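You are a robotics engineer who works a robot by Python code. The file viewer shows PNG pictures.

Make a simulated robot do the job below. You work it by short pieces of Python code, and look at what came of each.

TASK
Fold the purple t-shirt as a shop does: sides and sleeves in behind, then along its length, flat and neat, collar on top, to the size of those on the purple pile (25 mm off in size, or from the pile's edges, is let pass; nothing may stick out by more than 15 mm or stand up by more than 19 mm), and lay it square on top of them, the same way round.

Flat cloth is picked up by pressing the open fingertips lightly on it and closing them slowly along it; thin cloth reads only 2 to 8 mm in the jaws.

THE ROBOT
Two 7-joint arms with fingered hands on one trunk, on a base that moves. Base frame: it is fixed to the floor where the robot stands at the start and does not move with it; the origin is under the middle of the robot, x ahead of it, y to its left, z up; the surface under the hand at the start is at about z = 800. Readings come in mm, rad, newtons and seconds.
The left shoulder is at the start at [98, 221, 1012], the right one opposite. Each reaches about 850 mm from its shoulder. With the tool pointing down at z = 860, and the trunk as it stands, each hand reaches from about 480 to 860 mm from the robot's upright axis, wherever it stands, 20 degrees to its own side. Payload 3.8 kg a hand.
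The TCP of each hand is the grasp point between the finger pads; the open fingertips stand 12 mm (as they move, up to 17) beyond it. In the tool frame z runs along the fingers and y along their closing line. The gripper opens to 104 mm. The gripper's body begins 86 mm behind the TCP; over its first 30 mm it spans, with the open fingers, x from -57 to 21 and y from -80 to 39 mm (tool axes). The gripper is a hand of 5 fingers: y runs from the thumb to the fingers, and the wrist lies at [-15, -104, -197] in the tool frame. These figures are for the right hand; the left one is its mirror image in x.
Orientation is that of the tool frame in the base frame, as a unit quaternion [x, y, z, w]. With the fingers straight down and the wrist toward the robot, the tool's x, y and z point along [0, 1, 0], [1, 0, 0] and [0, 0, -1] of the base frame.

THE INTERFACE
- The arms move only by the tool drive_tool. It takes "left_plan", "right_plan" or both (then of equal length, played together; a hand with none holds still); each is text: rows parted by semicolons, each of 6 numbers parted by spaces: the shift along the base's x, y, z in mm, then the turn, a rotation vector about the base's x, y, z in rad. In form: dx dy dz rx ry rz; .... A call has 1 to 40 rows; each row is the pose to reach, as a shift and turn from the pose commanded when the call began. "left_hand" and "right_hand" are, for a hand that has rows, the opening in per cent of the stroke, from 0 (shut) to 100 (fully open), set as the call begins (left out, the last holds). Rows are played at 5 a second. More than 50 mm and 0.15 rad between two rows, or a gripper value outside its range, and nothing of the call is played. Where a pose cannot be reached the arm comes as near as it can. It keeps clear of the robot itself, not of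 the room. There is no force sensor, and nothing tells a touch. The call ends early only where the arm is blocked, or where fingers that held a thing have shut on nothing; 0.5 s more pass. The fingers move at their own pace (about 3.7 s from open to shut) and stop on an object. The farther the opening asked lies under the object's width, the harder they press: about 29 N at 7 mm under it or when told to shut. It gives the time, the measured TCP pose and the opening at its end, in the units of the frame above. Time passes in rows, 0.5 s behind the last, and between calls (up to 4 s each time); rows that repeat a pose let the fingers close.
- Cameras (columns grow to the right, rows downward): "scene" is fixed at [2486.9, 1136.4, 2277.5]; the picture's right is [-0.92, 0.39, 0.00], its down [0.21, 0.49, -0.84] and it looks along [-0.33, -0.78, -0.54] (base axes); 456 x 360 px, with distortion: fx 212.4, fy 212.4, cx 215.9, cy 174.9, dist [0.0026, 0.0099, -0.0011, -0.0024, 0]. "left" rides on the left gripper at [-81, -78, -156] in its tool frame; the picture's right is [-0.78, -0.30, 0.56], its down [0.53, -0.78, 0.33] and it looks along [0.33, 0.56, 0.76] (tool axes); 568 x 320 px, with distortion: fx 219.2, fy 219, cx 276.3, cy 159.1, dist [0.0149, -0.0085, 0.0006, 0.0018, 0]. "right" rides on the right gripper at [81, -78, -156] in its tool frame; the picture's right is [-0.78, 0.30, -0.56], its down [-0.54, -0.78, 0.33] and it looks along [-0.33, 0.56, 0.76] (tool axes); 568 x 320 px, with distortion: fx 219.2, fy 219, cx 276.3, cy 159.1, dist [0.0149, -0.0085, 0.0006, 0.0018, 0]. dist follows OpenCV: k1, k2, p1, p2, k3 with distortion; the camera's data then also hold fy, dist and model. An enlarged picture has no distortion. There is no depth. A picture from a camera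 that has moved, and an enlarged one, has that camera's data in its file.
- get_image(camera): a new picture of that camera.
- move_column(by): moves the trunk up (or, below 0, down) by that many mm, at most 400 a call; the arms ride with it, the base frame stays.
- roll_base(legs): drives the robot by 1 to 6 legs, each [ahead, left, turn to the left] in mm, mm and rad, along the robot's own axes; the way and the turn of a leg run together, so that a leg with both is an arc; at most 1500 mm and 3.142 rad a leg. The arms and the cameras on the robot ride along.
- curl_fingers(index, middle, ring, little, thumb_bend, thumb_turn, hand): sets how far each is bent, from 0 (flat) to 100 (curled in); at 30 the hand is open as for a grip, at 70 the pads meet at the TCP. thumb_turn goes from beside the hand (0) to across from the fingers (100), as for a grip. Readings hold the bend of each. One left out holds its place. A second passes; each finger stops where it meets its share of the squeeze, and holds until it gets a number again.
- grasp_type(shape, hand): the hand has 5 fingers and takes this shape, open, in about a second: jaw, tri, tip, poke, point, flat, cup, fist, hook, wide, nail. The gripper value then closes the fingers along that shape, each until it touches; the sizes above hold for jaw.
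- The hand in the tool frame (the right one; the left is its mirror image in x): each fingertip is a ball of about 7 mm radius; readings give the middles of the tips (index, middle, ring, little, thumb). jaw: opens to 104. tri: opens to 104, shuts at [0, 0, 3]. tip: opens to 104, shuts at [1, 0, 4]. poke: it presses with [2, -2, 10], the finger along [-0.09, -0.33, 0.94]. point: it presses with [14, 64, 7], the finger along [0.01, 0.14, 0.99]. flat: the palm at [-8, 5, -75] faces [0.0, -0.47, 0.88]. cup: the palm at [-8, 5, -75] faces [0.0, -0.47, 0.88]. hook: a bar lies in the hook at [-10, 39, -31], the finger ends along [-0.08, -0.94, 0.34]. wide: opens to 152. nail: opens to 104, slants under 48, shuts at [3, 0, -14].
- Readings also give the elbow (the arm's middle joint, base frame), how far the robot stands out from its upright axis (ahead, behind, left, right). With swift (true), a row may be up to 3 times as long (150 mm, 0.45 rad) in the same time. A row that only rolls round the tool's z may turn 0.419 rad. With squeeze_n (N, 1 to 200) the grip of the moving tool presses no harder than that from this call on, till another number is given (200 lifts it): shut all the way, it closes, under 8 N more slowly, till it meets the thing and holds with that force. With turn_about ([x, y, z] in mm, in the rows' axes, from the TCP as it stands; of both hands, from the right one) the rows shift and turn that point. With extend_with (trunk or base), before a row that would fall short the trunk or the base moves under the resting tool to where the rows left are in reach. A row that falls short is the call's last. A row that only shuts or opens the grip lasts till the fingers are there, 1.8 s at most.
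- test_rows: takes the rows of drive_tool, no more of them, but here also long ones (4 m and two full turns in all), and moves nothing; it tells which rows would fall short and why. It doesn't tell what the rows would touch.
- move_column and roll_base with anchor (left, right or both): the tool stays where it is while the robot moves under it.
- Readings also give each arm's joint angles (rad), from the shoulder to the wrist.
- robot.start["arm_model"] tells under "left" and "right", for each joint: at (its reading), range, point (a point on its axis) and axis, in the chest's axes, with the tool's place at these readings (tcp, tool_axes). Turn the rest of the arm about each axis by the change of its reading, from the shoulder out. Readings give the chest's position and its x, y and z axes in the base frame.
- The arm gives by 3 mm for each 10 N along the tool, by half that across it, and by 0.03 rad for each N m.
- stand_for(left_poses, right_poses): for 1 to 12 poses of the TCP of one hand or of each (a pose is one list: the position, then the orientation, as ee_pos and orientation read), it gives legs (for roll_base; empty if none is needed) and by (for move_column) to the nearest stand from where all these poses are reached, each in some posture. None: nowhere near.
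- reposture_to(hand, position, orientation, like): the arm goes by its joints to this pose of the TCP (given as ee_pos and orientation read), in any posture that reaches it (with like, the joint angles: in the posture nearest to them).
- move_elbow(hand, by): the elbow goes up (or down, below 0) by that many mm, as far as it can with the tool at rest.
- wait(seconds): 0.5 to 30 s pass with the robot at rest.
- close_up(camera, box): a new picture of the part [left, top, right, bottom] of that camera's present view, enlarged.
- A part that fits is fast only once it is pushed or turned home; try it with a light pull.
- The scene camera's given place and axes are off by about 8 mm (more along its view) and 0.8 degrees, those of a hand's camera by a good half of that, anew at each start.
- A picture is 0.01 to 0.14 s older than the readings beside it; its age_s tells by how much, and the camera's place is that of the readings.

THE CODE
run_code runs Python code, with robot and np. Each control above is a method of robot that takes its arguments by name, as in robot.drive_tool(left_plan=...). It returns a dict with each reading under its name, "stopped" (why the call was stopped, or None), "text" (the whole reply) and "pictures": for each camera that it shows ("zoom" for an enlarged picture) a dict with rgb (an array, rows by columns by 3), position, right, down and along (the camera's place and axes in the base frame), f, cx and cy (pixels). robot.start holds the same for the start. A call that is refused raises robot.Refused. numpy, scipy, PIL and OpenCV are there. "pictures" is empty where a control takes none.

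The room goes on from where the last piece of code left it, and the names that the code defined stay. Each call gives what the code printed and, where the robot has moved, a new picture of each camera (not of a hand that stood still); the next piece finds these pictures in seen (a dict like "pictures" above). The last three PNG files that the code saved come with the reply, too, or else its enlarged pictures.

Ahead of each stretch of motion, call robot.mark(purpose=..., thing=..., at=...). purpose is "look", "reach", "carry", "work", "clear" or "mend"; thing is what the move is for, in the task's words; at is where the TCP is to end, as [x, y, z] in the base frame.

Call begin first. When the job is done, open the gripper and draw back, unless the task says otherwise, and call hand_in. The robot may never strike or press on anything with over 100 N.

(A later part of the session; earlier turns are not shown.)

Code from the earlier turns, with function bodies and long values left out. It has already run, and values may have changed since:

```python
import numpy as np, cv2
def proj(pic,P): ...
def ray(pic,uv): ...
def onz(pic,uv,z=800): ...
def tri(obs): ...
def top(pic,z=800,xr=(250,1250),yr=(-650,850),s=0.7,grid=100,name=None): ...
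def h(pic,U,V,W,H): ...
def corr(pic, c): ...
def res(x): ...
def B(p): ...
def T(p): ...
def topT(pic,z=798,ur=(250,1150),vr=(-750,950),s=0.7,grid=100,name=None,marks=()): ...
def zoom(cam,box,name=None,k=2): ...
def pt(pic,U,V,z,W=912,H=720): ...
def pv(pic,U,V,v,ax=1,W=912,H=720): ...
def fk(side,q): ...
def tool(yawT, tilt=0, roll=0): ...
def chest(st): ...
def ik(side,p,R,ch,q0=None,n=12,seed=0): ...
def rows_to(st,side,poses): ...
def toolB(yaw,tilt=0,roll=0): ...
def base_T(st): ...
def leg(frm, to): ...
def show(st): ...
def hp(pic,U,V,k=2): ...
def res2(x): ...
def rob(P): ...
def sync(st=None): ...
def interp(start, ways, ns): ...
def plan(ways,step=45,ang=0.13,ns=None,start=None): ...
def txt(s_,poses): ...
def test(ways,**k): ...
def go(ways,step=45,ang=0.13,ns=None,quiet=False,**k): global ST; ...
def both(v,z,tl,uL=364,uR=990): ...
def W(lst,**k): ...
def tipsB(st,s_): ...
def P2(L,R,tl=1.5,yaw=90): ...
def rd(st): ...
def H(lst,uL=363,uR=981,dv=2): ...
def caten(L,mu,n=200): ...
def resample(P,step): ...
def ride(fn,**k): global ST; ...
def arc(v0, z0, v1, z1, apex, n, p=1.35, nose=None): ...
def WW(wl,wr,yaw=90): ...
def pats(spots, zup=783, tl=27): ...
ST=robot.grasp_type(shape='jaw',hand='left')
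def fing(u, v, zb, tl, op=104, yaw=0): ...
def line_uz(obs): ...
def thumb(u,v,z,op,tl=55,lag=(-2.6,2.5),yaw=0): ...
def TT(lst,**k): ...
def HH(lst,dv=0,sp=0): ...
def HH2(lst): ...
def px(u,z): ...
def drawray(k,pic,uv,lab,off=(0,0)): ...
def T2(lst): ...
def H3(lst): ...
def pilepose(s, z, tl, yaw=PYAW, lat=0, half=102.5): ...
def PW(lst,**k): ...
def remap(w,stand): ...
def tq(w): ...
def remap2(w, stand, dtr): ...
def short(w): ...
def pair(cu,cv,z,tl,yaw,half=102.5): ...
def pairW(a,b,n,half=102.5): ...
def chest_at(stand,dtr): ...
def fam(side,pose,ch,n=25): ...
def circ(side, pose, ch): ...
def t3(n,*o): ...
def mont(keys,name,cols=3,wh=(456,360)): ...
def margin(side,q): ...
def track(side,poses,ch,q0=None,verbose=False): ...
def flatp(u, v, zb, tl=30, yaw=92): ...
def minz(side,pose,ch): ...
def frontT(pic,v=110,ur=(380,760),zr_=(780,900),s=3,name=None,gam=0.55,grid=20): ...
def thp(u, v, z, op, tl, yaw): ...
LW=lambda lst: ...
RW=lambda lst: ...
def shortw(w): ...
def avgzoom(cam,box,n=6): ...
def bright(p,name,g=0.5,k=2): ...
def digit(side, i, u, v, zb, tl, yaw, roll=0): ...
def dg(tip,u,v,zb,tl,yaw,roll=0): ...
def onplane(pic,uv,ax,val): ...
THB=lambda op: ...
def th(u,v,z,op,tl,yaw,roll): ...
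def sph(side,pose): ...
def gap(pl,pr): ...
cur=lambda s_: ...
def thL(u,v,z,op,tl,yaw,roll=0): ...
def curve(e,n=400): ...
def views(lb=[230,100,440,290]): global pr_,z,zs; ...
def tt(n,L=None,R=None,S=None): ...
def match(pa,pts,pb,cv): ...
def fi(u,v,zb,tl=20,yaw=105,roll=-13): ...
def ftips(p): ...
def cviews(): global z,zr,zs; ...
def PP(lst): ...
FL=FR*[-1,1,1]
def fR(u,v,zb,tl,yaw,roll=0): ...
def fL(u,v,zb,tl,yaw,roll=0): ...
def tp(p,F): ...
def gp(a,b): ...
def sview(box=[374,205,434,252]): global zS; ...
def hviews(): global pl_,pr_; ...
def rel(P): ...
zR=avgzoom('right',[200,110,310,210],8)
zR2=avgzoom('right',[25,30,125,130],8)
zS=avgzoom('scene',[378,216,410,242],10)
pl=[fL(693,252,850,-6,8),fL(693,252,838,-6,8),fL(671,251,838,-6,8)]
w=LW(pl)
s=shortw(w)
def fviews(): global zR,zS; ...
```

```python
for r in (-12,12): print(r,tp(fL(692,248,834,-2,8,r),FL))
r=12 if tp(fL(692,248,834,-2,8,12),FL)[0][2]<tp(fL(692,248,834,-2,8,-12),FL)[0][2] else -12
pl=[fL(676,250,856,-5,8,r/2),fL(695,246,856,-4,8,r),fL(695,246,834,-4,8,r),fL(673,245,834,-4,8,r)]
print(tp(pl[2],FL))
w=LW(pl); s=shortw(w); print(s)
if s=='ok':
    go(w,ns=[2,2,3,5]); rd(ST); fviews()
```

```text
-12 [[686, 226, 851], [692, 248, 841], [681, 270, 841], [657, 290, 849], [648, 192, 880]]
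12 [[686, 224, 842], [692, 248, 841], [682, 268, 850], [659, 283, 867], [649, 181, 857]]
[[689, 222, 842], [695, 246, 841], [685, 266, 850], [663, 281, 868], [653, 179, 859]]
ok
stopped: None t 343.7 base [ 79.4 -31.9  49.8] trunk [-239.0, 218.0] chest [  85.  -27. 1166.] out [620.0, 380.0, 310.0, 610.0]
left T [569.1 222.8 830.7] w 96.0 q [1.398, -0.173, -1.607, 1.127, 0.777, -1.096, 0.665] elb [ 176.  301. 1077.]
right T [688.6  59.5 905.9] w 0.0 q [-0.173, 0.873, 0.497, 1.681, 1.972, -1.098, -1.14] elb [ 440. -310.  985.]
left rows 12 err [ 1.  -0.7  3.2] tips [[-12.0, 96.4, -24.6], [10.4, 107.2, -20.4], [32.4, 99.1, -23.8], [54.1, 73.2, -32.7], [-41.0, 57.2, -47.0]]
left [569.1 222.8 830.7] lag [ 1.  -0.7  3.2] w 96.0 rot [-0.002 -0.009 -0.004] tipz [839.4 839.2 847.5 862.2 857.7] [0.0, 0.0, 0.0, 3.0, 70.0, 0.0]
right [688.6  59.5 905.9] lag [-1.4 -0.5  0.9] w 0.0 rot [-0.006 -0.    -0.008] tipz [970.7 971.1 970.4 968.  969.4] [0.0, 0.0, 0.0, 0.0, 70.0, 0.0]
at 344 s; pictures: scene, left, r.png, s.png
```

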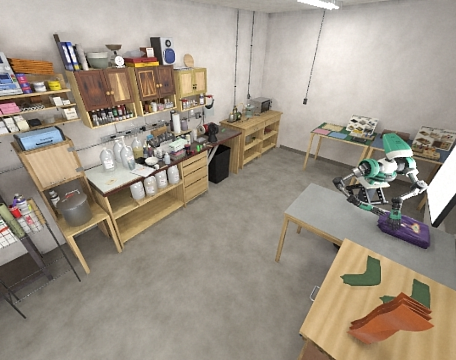

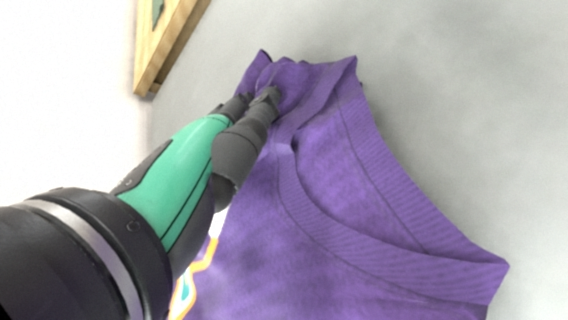

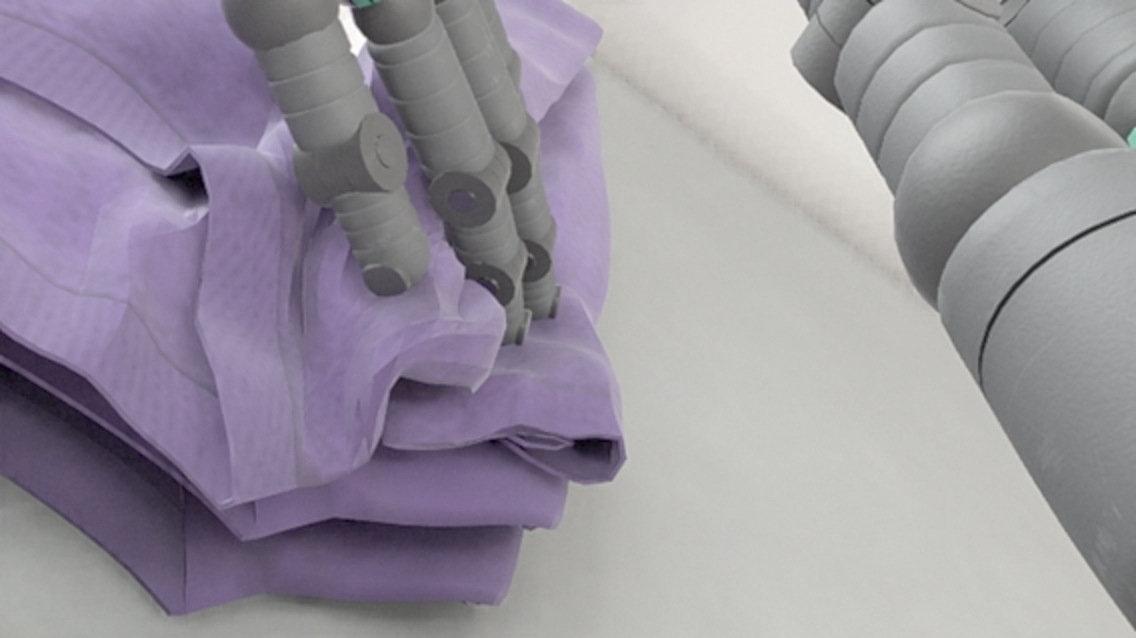

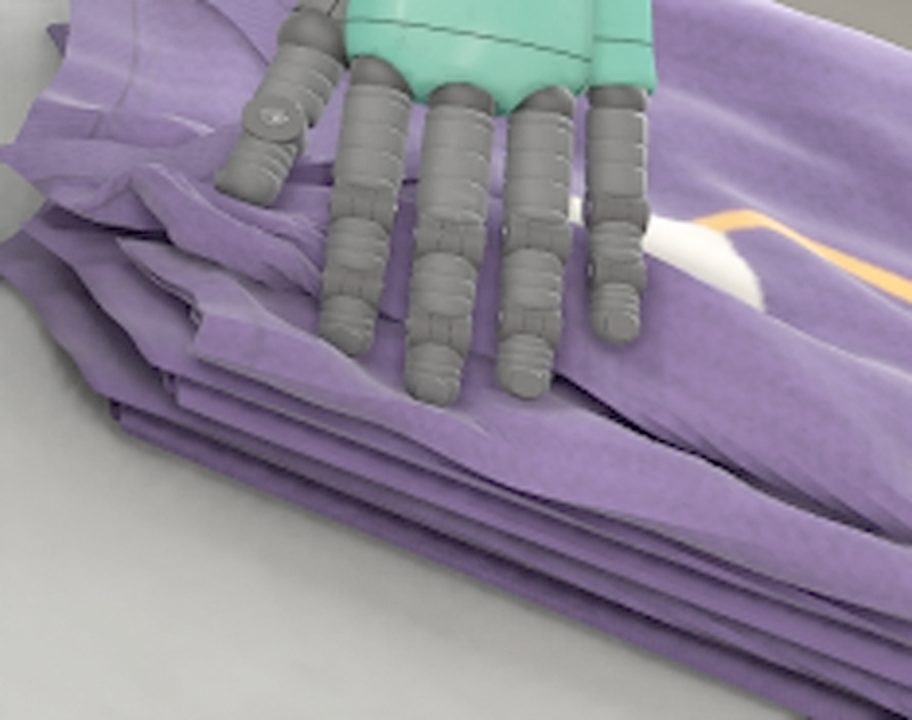

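```python
robot.mark(purpose='mend',thing='purple t-shirt, far shoulder',at=B(np.array([670,150,875.])).tolist())
pl=[fL(676,245,856,-4,8,12),fL(660,250,900,2,14,6),fL(540,300,925,14,30)]
w=LW(pl); s=shortw(w); print(s)
if s=='ok':
    go(w,ns=[2,2,4],quiet=True)
    ride(robot.grasp_type,shape='jaw',hand='right'); rd(ST)
    zR=avgzoom('right',[190,110,300,210],8); bright(zR,'r.png',0.55,k=2)
    zS=avgzoom('scene',[376,212,408,238],10); bright(zS,'s.png',0.55,k=2)
    zL=avgzoom('left',[330,0,520,120],5); bright(zL,'l.png',0.8,k=2)
```

```text
ok
stopped: None t 347.0 base [ 79.4 -31.9  49.8] trunk [-239.0, 218.0] chest [  85.  -27. 1166.] out [560.0, 380.0, 330.0, 610.0]
left T [460.1 241.4 889.2] w 96.0 q [1.36, 0.3, -1.597, 1.948, 0.358, -1.368, 1.391] elb [  72.  391. 1066.]
right T [688.5  59.6 905.8] w 97.1 q [-0.173, 0.873, 0.496, 1.681, 1.972, -1.098, -1.141] elb [ 440. -310.  985.]
[]
left [460.1 241.4 889.2] lag [ 0.  -0.8  1.5] w 96.0 rot [ 0.003  0.006 -0.004] tipz [928.4 920.3 929.1 932.2 941.1] [0.0, 1.0, 0.0, 3.0, 70.0, 0.0]
right [688.5  59.6 905.8] lag [-1.  -0.5  0.6] w 97.1 rot [-0.006  0.    -0.01 ] tipz [928.6 928.4 931.8 946.4 869. ] [30.0, 28.0, 27.0, 26.0, 32.0, 89.0]
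at 347 s; pictures: scene, right, left, r.png, s.png, l.png
```

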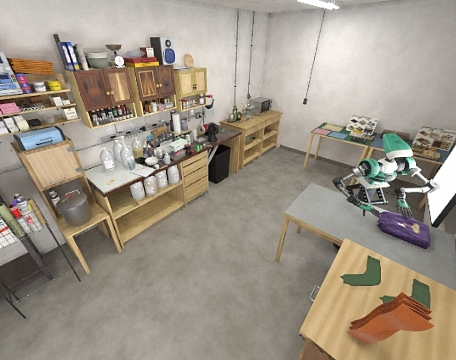

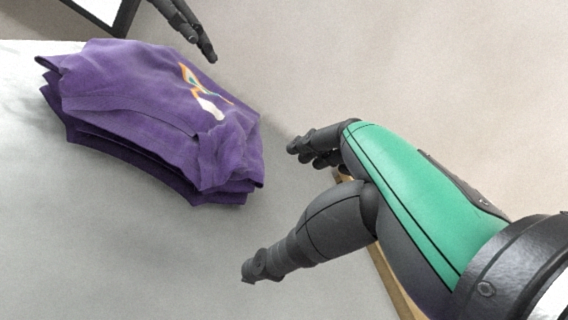

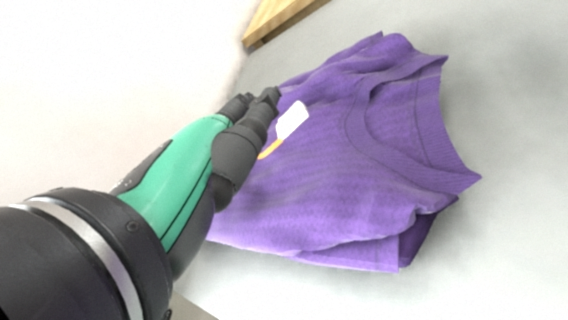

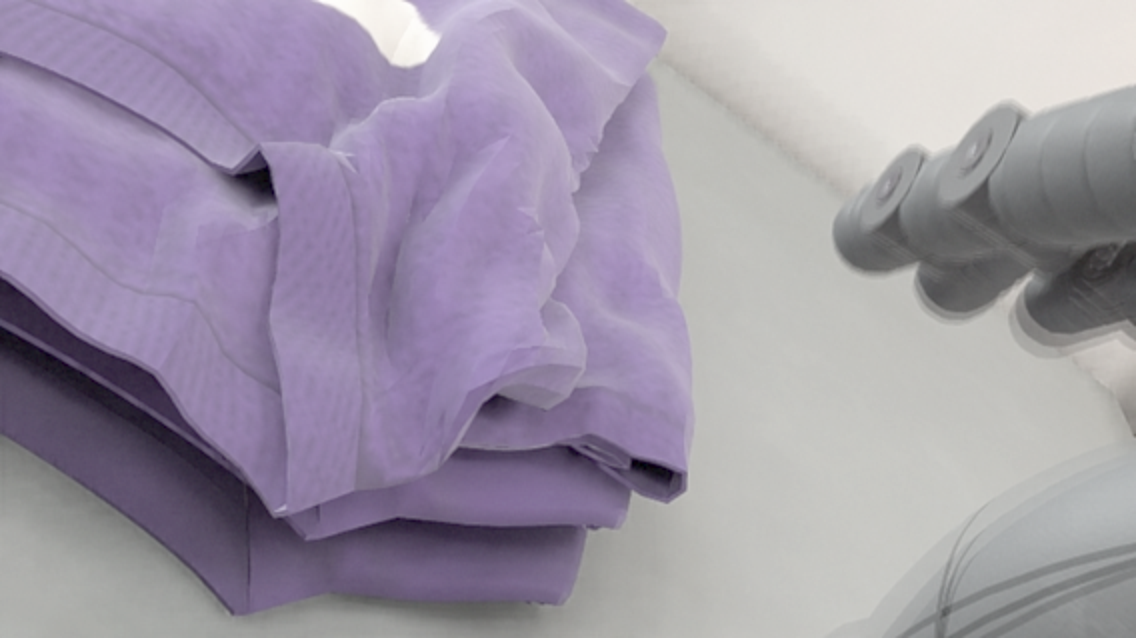

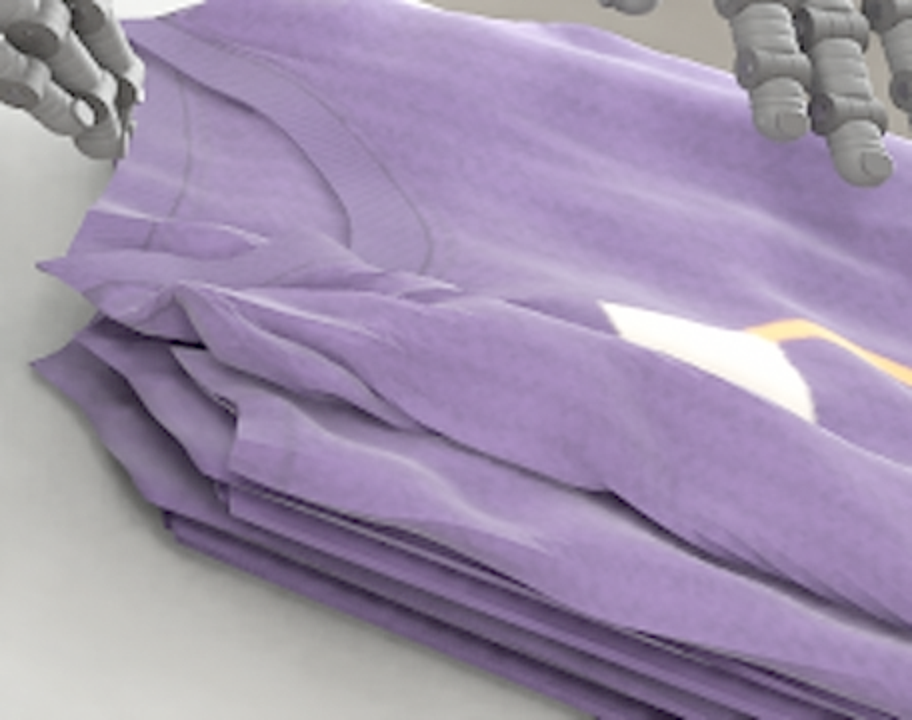

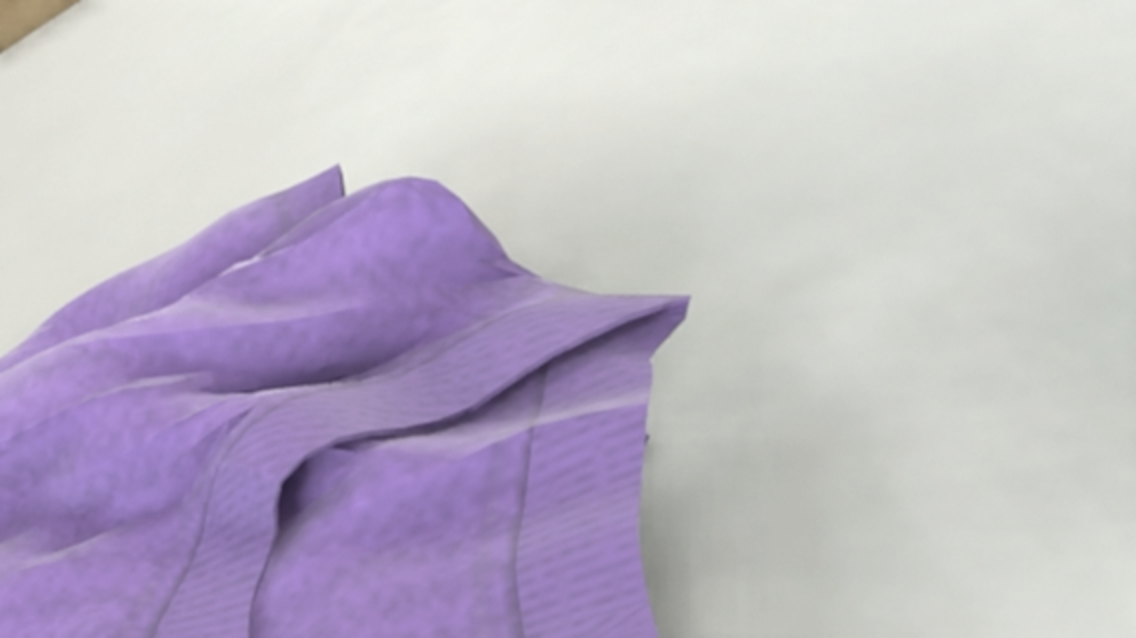

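```python
t3('loop',(zR,(685,490)),(zS,(232,470)))
t3('ctip',(zR,(277,515)),(zS,(36,266)))
t3('corner',(zR,(548,408)),(zS,(212,352)))
t3('corner2',(zR,(585,370)),(zS,(225,345)))
match(zR,[(360,487),(437,470),(460,435),(480,405),(510,392)],zS,[(36,266),(80,292),(110,318),(150,333),(185,340),(212,352),(240,368)])
print('upper')
match(zR,[(437,465),(452,420),(470,390),(510,370),(545,365),(582,368)],zS,[(110,312),(140,325),(160,300),(180,287),(192,320),(215,350)])
zR2=avgzoom('right',[205,160,270,205],10); bright(zR2,'r.png',0.5,k=2)
zS2=avgzoom('scene',[378,219,392,230],12); bright(zS2,'s.png',0.5,k=2)
```

```text
loop [708. 179. 836.] [0.2 0.2]
ctip [629. 114. 827.] [0.9 0.9]
corner [666. 163. 846.] [1.3 1.3]
corner2 [669. 165. 855.] [0.8 0.8]
(360, 487)[ 68. 285.] [640. 124. 832.] [0. 0.]
(437, 470)[112. 319.] [652. 137. 835.] [0. 0.]
(460, 435)[154. 334.] [653. 149. 836.] [0.1 0.1]
(480, 405)[190. 342.] [654. 158. 839.] [0. 0.]
(510, 392)[213. 353.] [658. 164. 842.] [0. 0.]
upper
(437, 465)[111. 313.] [651. 136. 836.] [0. 0.]
(452, 420)[149. 313.] [649. 145. 841.] [0.1 0.1]
(470, 390)[164. 298.] [649. 147. 848.] [0.1 0.1]
(510, 370)[184. 298.] [653. 151. 854.] [0. 0.]
(545, 365)[180. 287.] [658. 148. 861.] [0.1 0.1]
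(582, 368)[180. 287.] [664. 148. 865.] [0.1 0.1]
at 347 s; pictures: r.png, s.png
```

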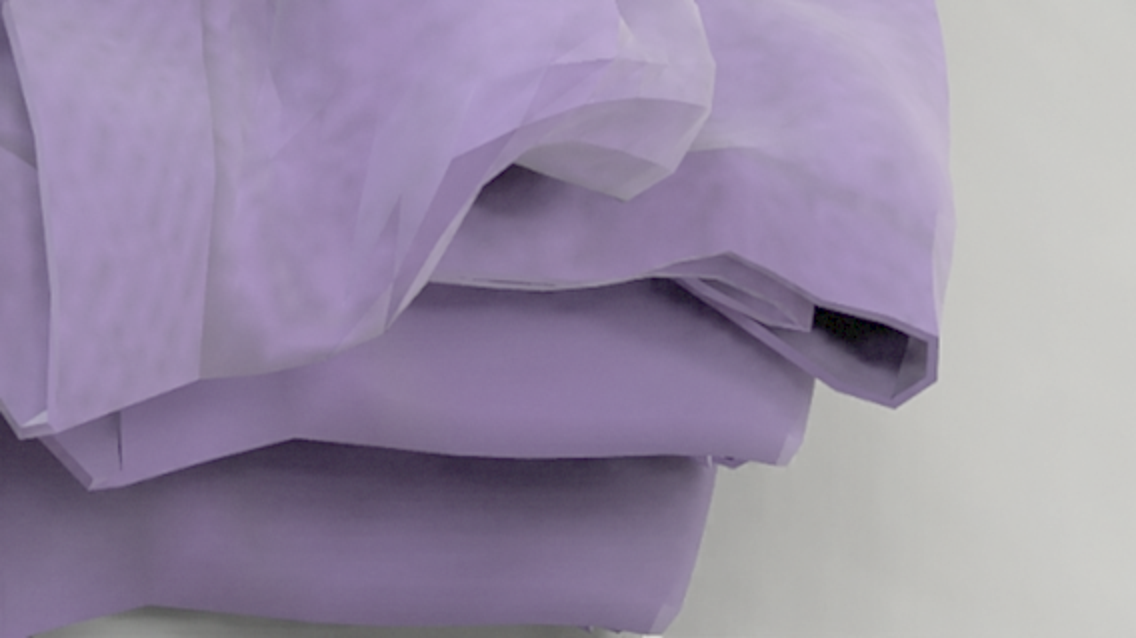

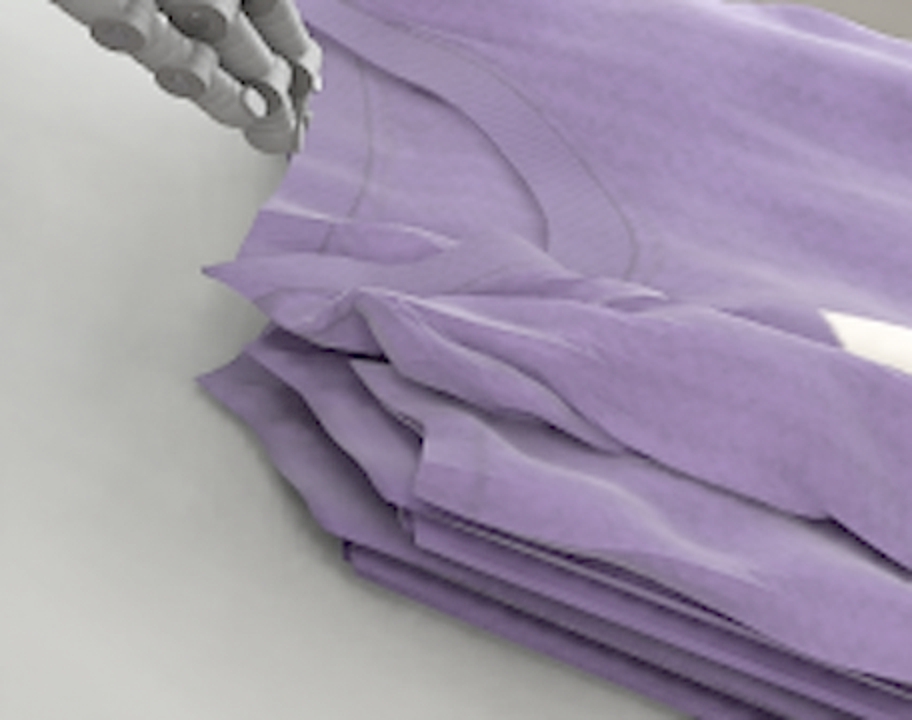

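```python
pr=[th(664,95,872,36,34,92,3),th(662,132,849,36,36,92,4),th(661,157,845,36,36,92,4)]
print(np.round(pr,0))
w=RW(pr); s=shortw(w); print(s)
def pviews():
    global zR,zS,zL
    zR=avgzoom('right',[210,150,330,250],6); bright(zR,'r.png',0.55,k=2)
    zS=avgzoom('scene',[376,212,408,238],8); bright(zS,'s.png',0.55,k=2)
    zL=avgzoom('left',[300,0,520,140],4); bright(zL,'l.png',0.8,k=2)
if s=='ok':
    go(w,ns=[6,4,4],right_hand=35); rd(ST); print(T(tipsB(ST,'right')).round(0)); pviews()
```

```text
[[663. 114. 889.  34.  92.   3.]
 [662. 151. 866.  36.  92.   4.]
 [661. 176. 862.  36.  92.   4.]]
ok
stopped: None t 350.4 base [ 79.4 -31.9  49.8] trunk [-239.0, 218.0] chest [  85.  -27. 1167.] out [580.0, 380.0, 330.0, 530.0]
left T [460.2 241.5 889.1] w 96.0 q [1.36, 0.3, -1.599, 1.948, 0.358, -1.368, 1.391] elb [  72.  391. 1066.]
right T [659.8 175.1 862.7] w 37.6 q [0.122, 0.759, 0.106, 1.602, 1.871, -0.918, -1.148] elb [ 453. -248.  952.]
right rows 14 err [-0.8 -0.7  0.3] tips [[6.0, 25.1, 4.4], [-11.2, 25.5, 3.6], [-26.8, 26.4, -0.7], [-42.9, 28.2, -12.4], [0.5, -25.8, 2.7]]
left [460.2 241.5 889.1] lag [ 0.1 -0.6  1.4] w 96.0 rot [ 0.003  0.006 -0.004] tipz [928.3 920.2 929.  932.1 941. ] [0.0, 1.0, 0.0, 3.0, 70.0, 0.0]
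right [659.8 175.1 862.7] lag [-0.8 -0.7  0.3] w 37.6 rot [-0.003 -0.001 -0.01 ] tipz [867.2 867.1 870.2 879.9 838.4] [56.0, 56.0, 56.0, 56.0, 55.0, 100.0]
[[653. 198. 874.]
 [670. 199. 874.]
 [686. 198. 877.]
 [703. 194. 887.]
 [660. 156. 845.]]
at 350 s; pictures: scene, right, r.png, s.png, l.png
```

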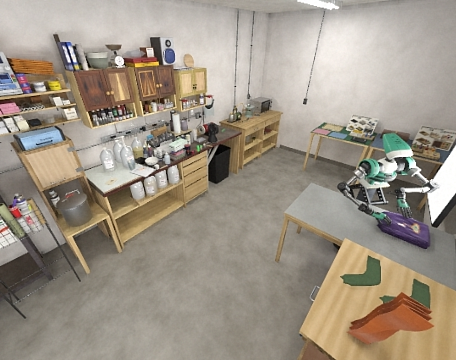

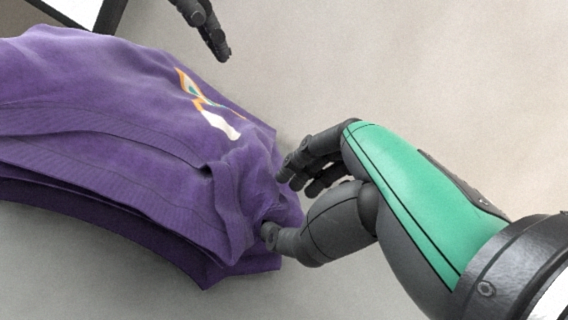

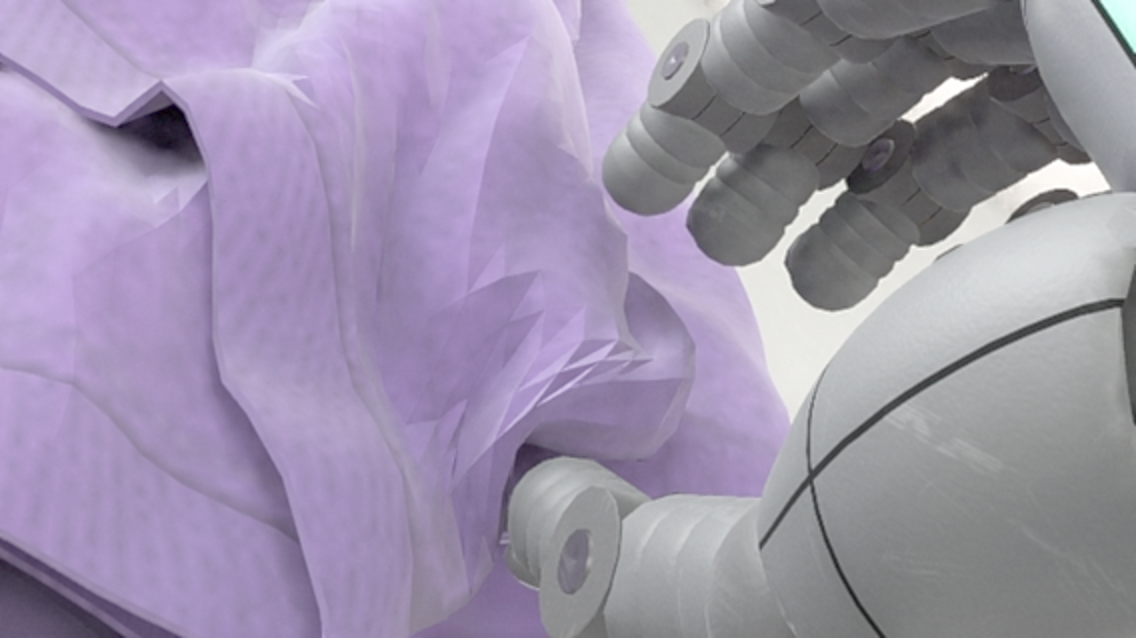

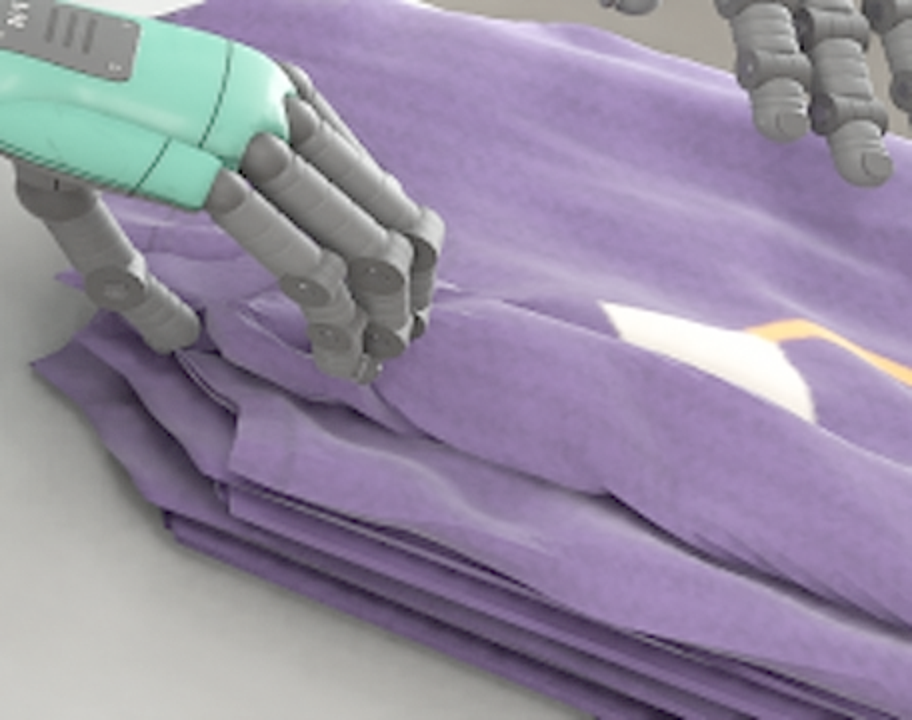

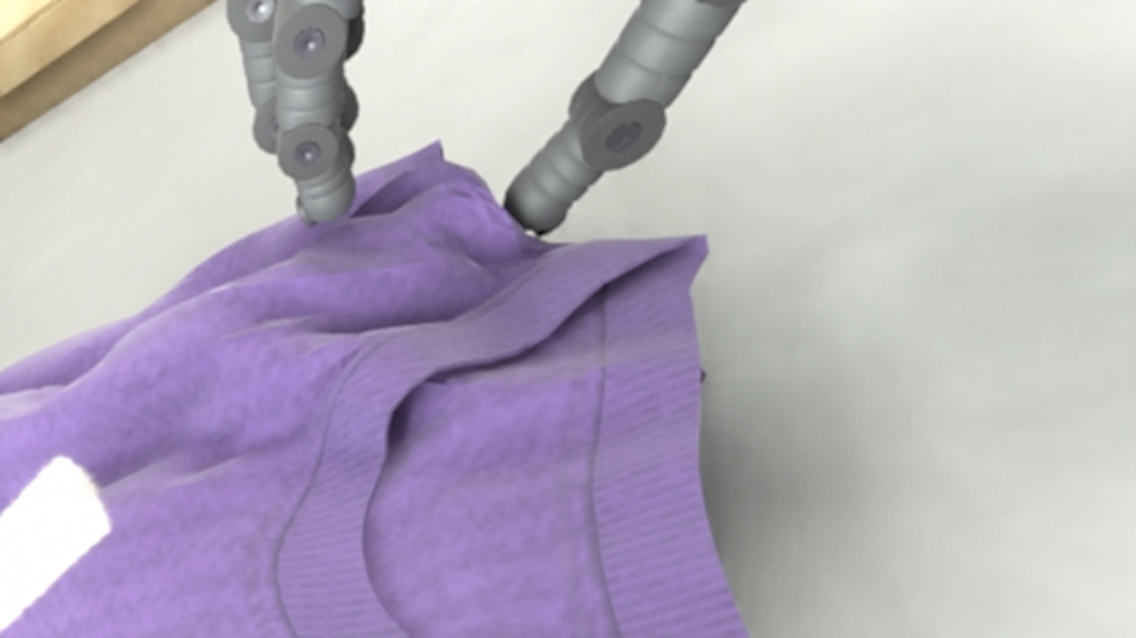

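```python
e=th(664,169,847,0,36,92,4); print(np.round(e,1))
w=RW([e,e]); s=shortw(w); print(s)
if s=='ok':
    go(w,ns=[6,3],right_hand=0,quiet=True); print(ST['right_fingertips'])
    go(RW([(672,176,882,36,92,4)]),ns=[3]); rd(ST); pviews()
```

```text
[664.1 173.3 853.8  36.   92.    4. ]
ok
[[5.4, 4.5, 4.8], [-9.3, 3.1, 4.5], [-28.6, -0.4, 0.0], [-43.3, 1.5, -11.4], [-1.0, -8.1, 3.6]]
stopped: None t 353.8 base [ 79.4 -31.9  49.8] trunk [-239.0, 218.0] chest [  85.  -27. 1166.] out [580.0, 380.0, 330.0, 540.0]
left T [460.  241.3 888.8] w 96.0 q [1.36, 0.3, -1.599, 1.948, 0.358, -1.368, 1.391] elb [  72.  391. 1066.]
right T [670.6 174.7 882.7] w 0.0 q [0.157, 0.798, 0.103, 1.595, 1.887, -0.93, -1.114] elb [ 464. -248.  961.]
right rows 3 err [-1.4 -1.3  0.7] tips [[7.5, 6.0, 5.3], [-11.2, 2.8, 3.3], [-28.6, -0.4, 0.0], [-43.3, 1.5, -11.4], [-0.1, -6.9, 3.6]]
left [460.  241.3 888.8] lag [-0.1 -0.8  1.1] w 96.0 rot [ 0.003  0.006 -0.004] tipz [928.  919.9 928.7 931.7 940.7] [0.0, 1.0, 0.0, 3.0, 70.0, 0.0]
right [670.6 174.7 882.7] lag [-1.4 -1.3  0.7] w 0.0 rot [-0.003 -0.001 -0.01 ] tipz [875.3 874.  873.9 883.4 868.7] [68.0, 71.0, 72.0, 72.0, 70.0, 100.0]
at 354 s; pictures: scene, right, r.png, s.png, l.png
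```

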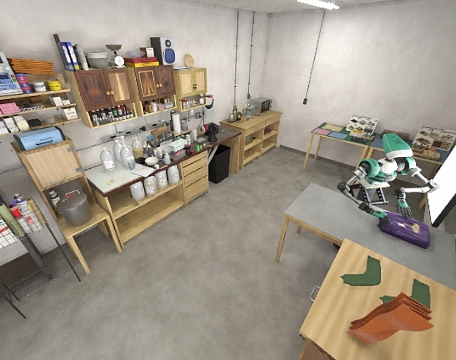

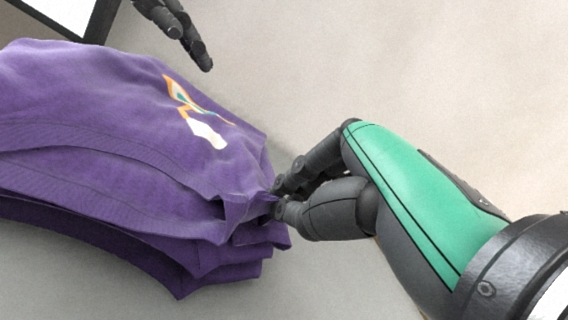

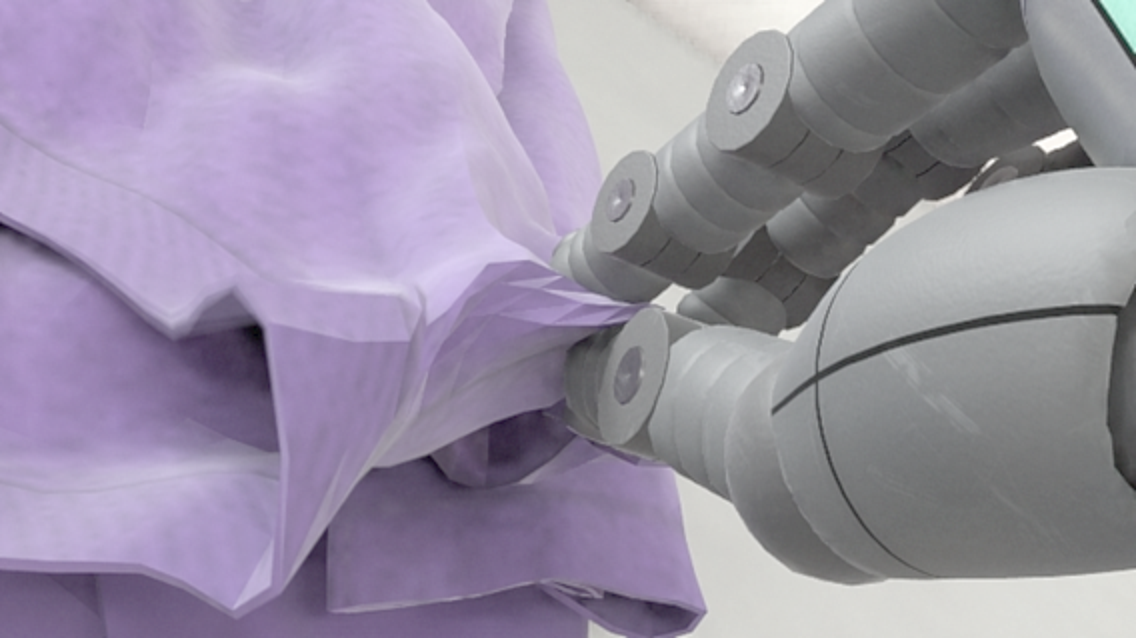

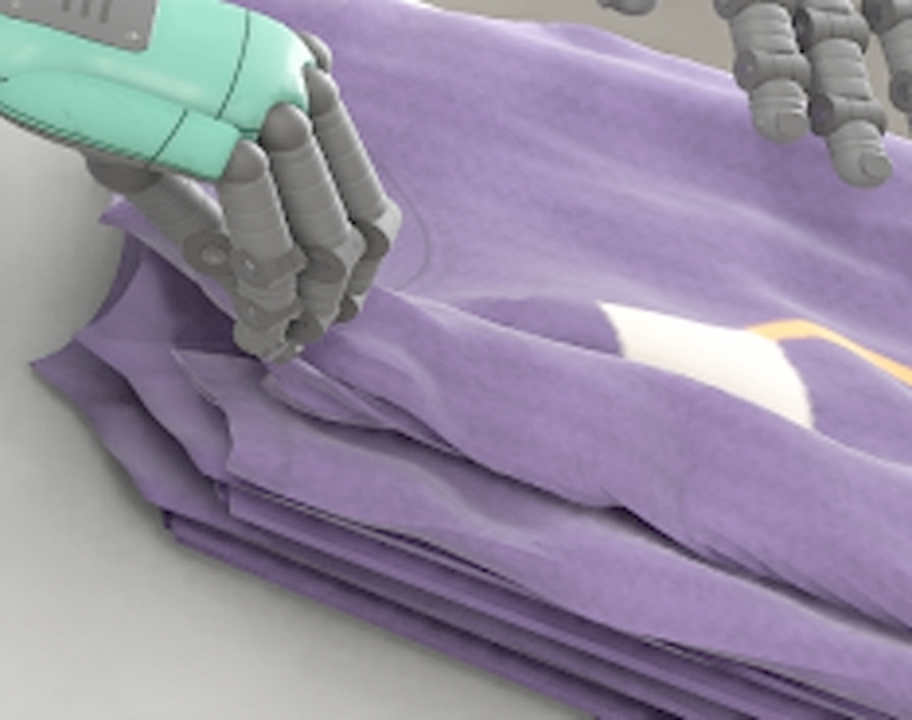

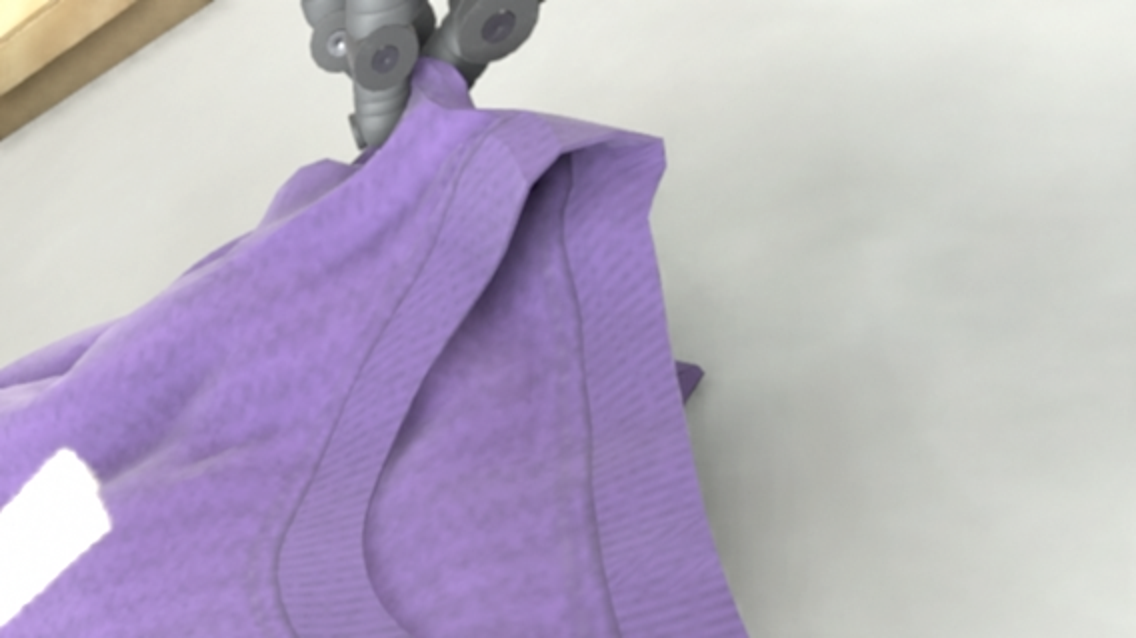

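```python
w=RW([(682,173,890,36,90,4),(689,174,872,34,88,4),(688,177,857,32,86,4)]); s=shortw(w); print(s)
if s=='ok':
    go(w,ns=[2,2,2]); rd(ST)
    zR=avgzoom('right',[0,20,330,300],5); bright(zR,'r.png',0.55,k=2)
    zS=avgzoom('scene',[374,205,434,252],8); bright(zS,'s.png',0.55,k=2)
    zL=avgzoom('left',[200,0,520,300],4); bright(zL,'l.png',0.8,k=2)
```

```text
ok
stopped: None t 355.6 base [ 79.4 -31.9  49.8] trunk [-239.0, 218.0] chest [  85.  -27. 1166.] out [590.0, 380.0, 330.0, 530.0]
left T [460.1 241.4 889.2] w 96.0 q [1.36, 0.3, -1.597, 1.948, 0.358, -1.368, 1.391] elb [  72.  391. 1066.]
right T [687.3 176.3 858.3] w 0.0 q [0.161, 0.806, 0.058, 1.58, 1.785, -0.829, -1.023] elb [ 465. -248.  962.]
right rows 6 err [-0.7 -0.7  1.3] tips [[7.5, 6.0, 5.3], [-11.2, 2.8, 3.3], [-28.6, -0.4, 0.0], [-43.3, 1.5, -11.4], [-0.1, -6.9, 3.6]]
left [460.1 241.4 889.2] lag [ 0.  -0.8  1.5] w 96.0 rot [ 0.003  0.006 -0.004] tipz [928.4 920.3 929.1 932.6 941.1] [0.0, 1.0, 0.0, 2.0, 70.0, 0.0]
right [687.3 176.3 858.3] lag [-0.7 -0.7  1.3] w 0.0 rot [ 0.004  0.002 -0.011] tipz [850.5 849.3 849.3 859.1 844.6] [68.0, 71.0, 72.0, 72.0, 70.0, 100.0]
at 356 s; pictures: scene, right, r.png, s.png, l.png
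```

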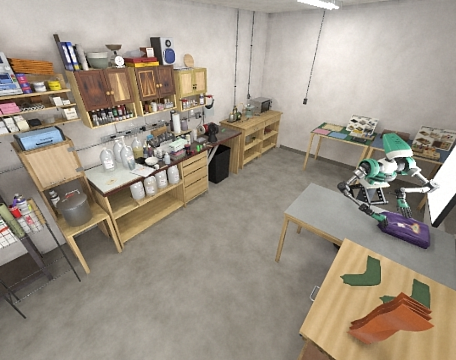

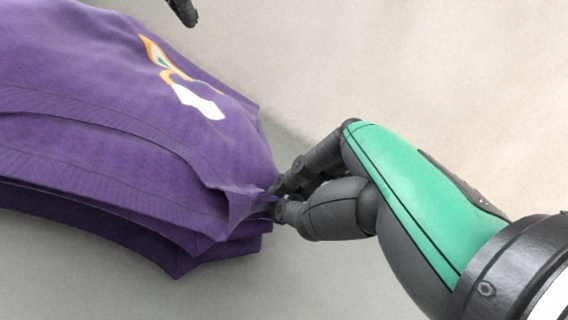

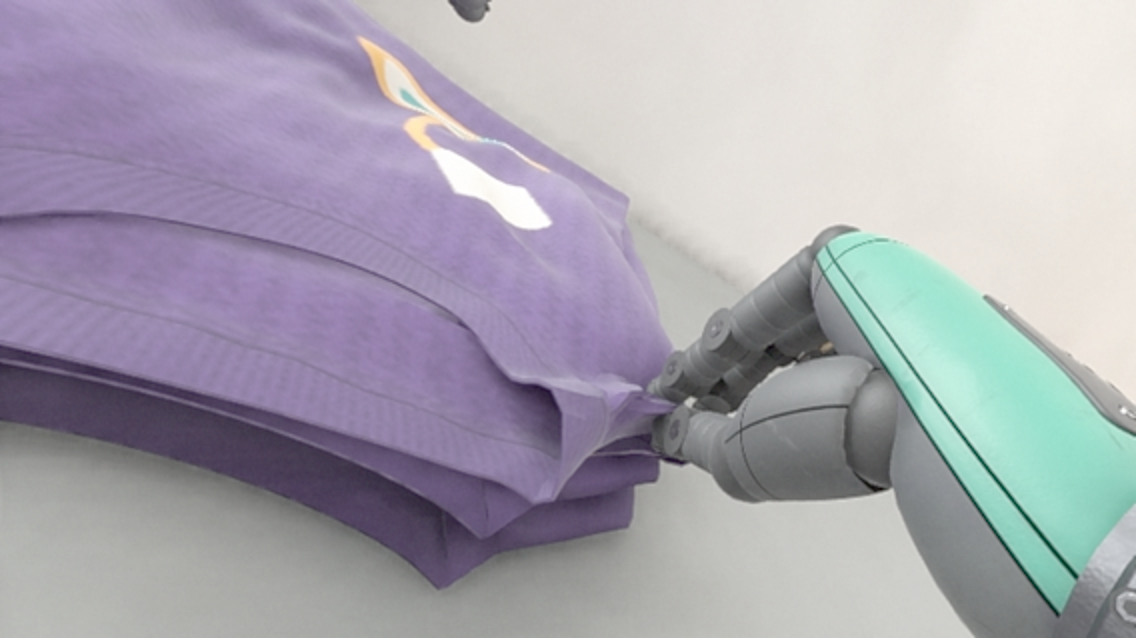

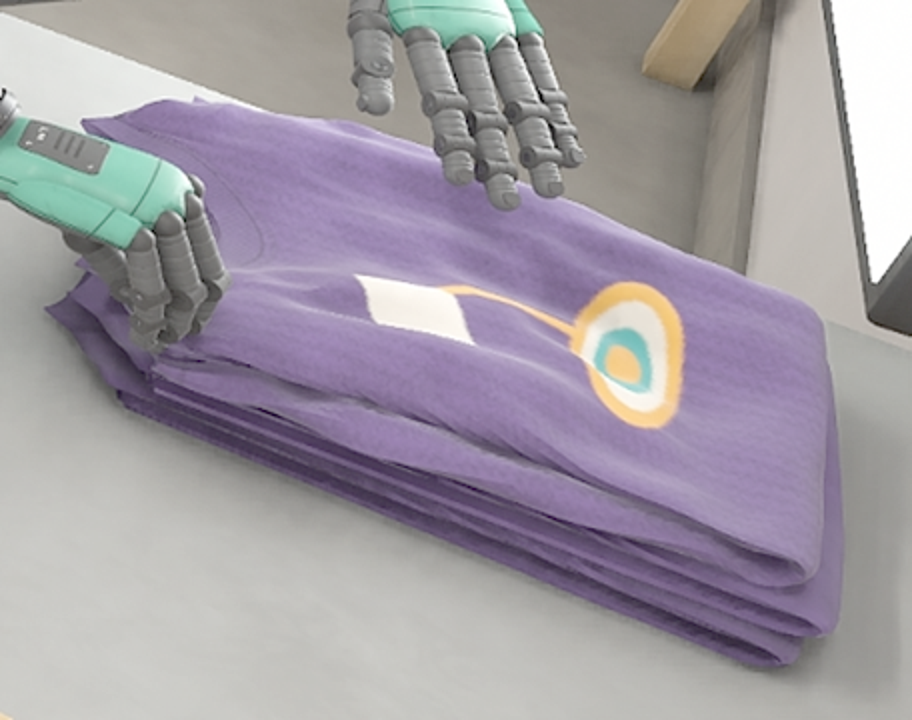

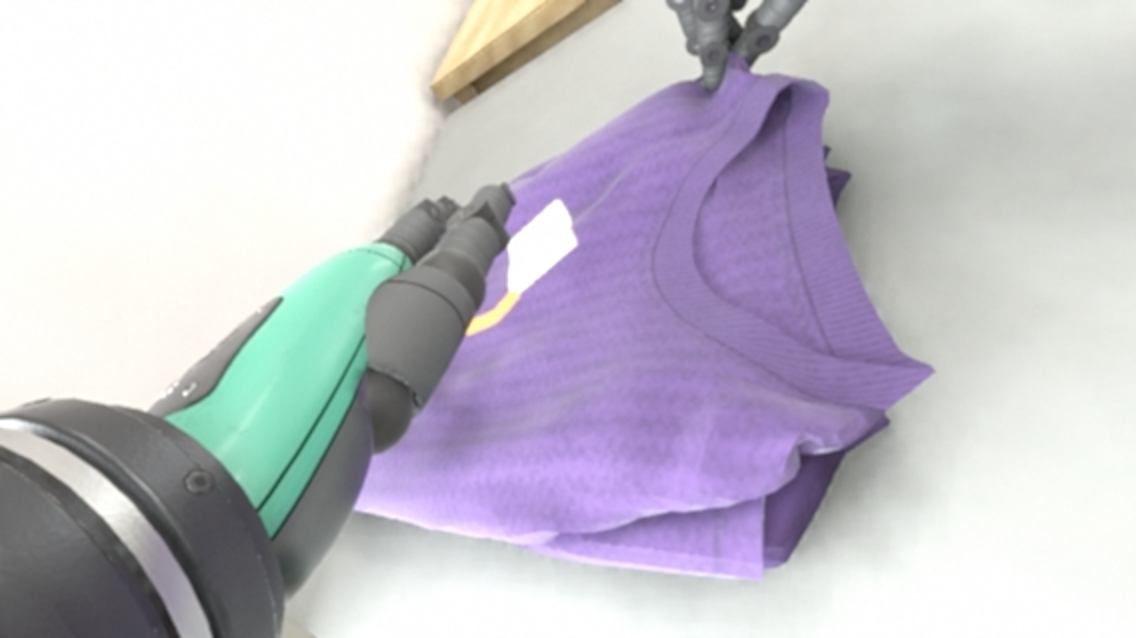

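```python
robot.mark(purpose='clear',thing='purple t-shirt',at=B(np.array([690,130,905.])).tolist())
w=RW([(688,184,865,32,86,4),(688,183,867,32,86,4),(688,150,871,32,86,4),(686,125,905,28,86,2)]); s=shortw(w); print(s)
if s=='ok':
    go(w,ns=[3,2,3,2],right_hand=26); rd(ST)
    zR=avgzoom('right',[0,20,330,300],5); bright(zR,'r.png',0.55,k=2)
    zS=avgzoom('scene',[374,205,434,252],8); bright(zS,'s.png',0.55,k=2)
    zL=avgzoom('left',[200,10,520,300],4); bright(zL,'l.png',1.0,k=2)
```

```text
ok
stopped: None t 358.2 base [ 79.4 -31.8  49.8] trunk [-239.0, 218.0] chest [  85.  -27. 1167.] out [560.0, 380.0, 330.0, 550.0]
left T [459.9 241.4 889.1] w 96.0 q [1.36, 0.3, -1.599, 1.948, 0.358, -1.368, 1.391] elb [  71.  391. 1066.]
right T [684.8 124.4 905.9] w 28.1 q [-0.061, 0.963, 0.269, 1.768, 1.792, -0.852, -0.871] elb [ 465. -298.  999.]
right rows 10 err [-1.2 -0.6  0.9] tips [[5.6, 21.6, 3.9], [-11.4, 20.9, 3.9], [-28.1, 21.0, -0.5], [-42.6, 23.8, -12.4], [-0.2, -21.5, 3.8]]
left [459.9 241.4 889.1] lag [-0.2 -0.8  1.4] w 96.0 rot [ 0.003  0.006 -0.004] tipz [928.3 920.2 929.  931.6 941. ] [0.0, 1.0, 0.0, 2.0, 70.0, 0.0]
right [684.8 124.4 905.9] lag [-1.2 -0.6  0.9] w 28.1 rot [-0.001 -0.004 -0.008] tipz [905.7 904.9 908.4 919.9 885.5] [60.0, 59.0, 59.0, 60.0, 59.0, 100.0]
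at 358 s; pictures: scene, right, r.png, s.png, l.png
```

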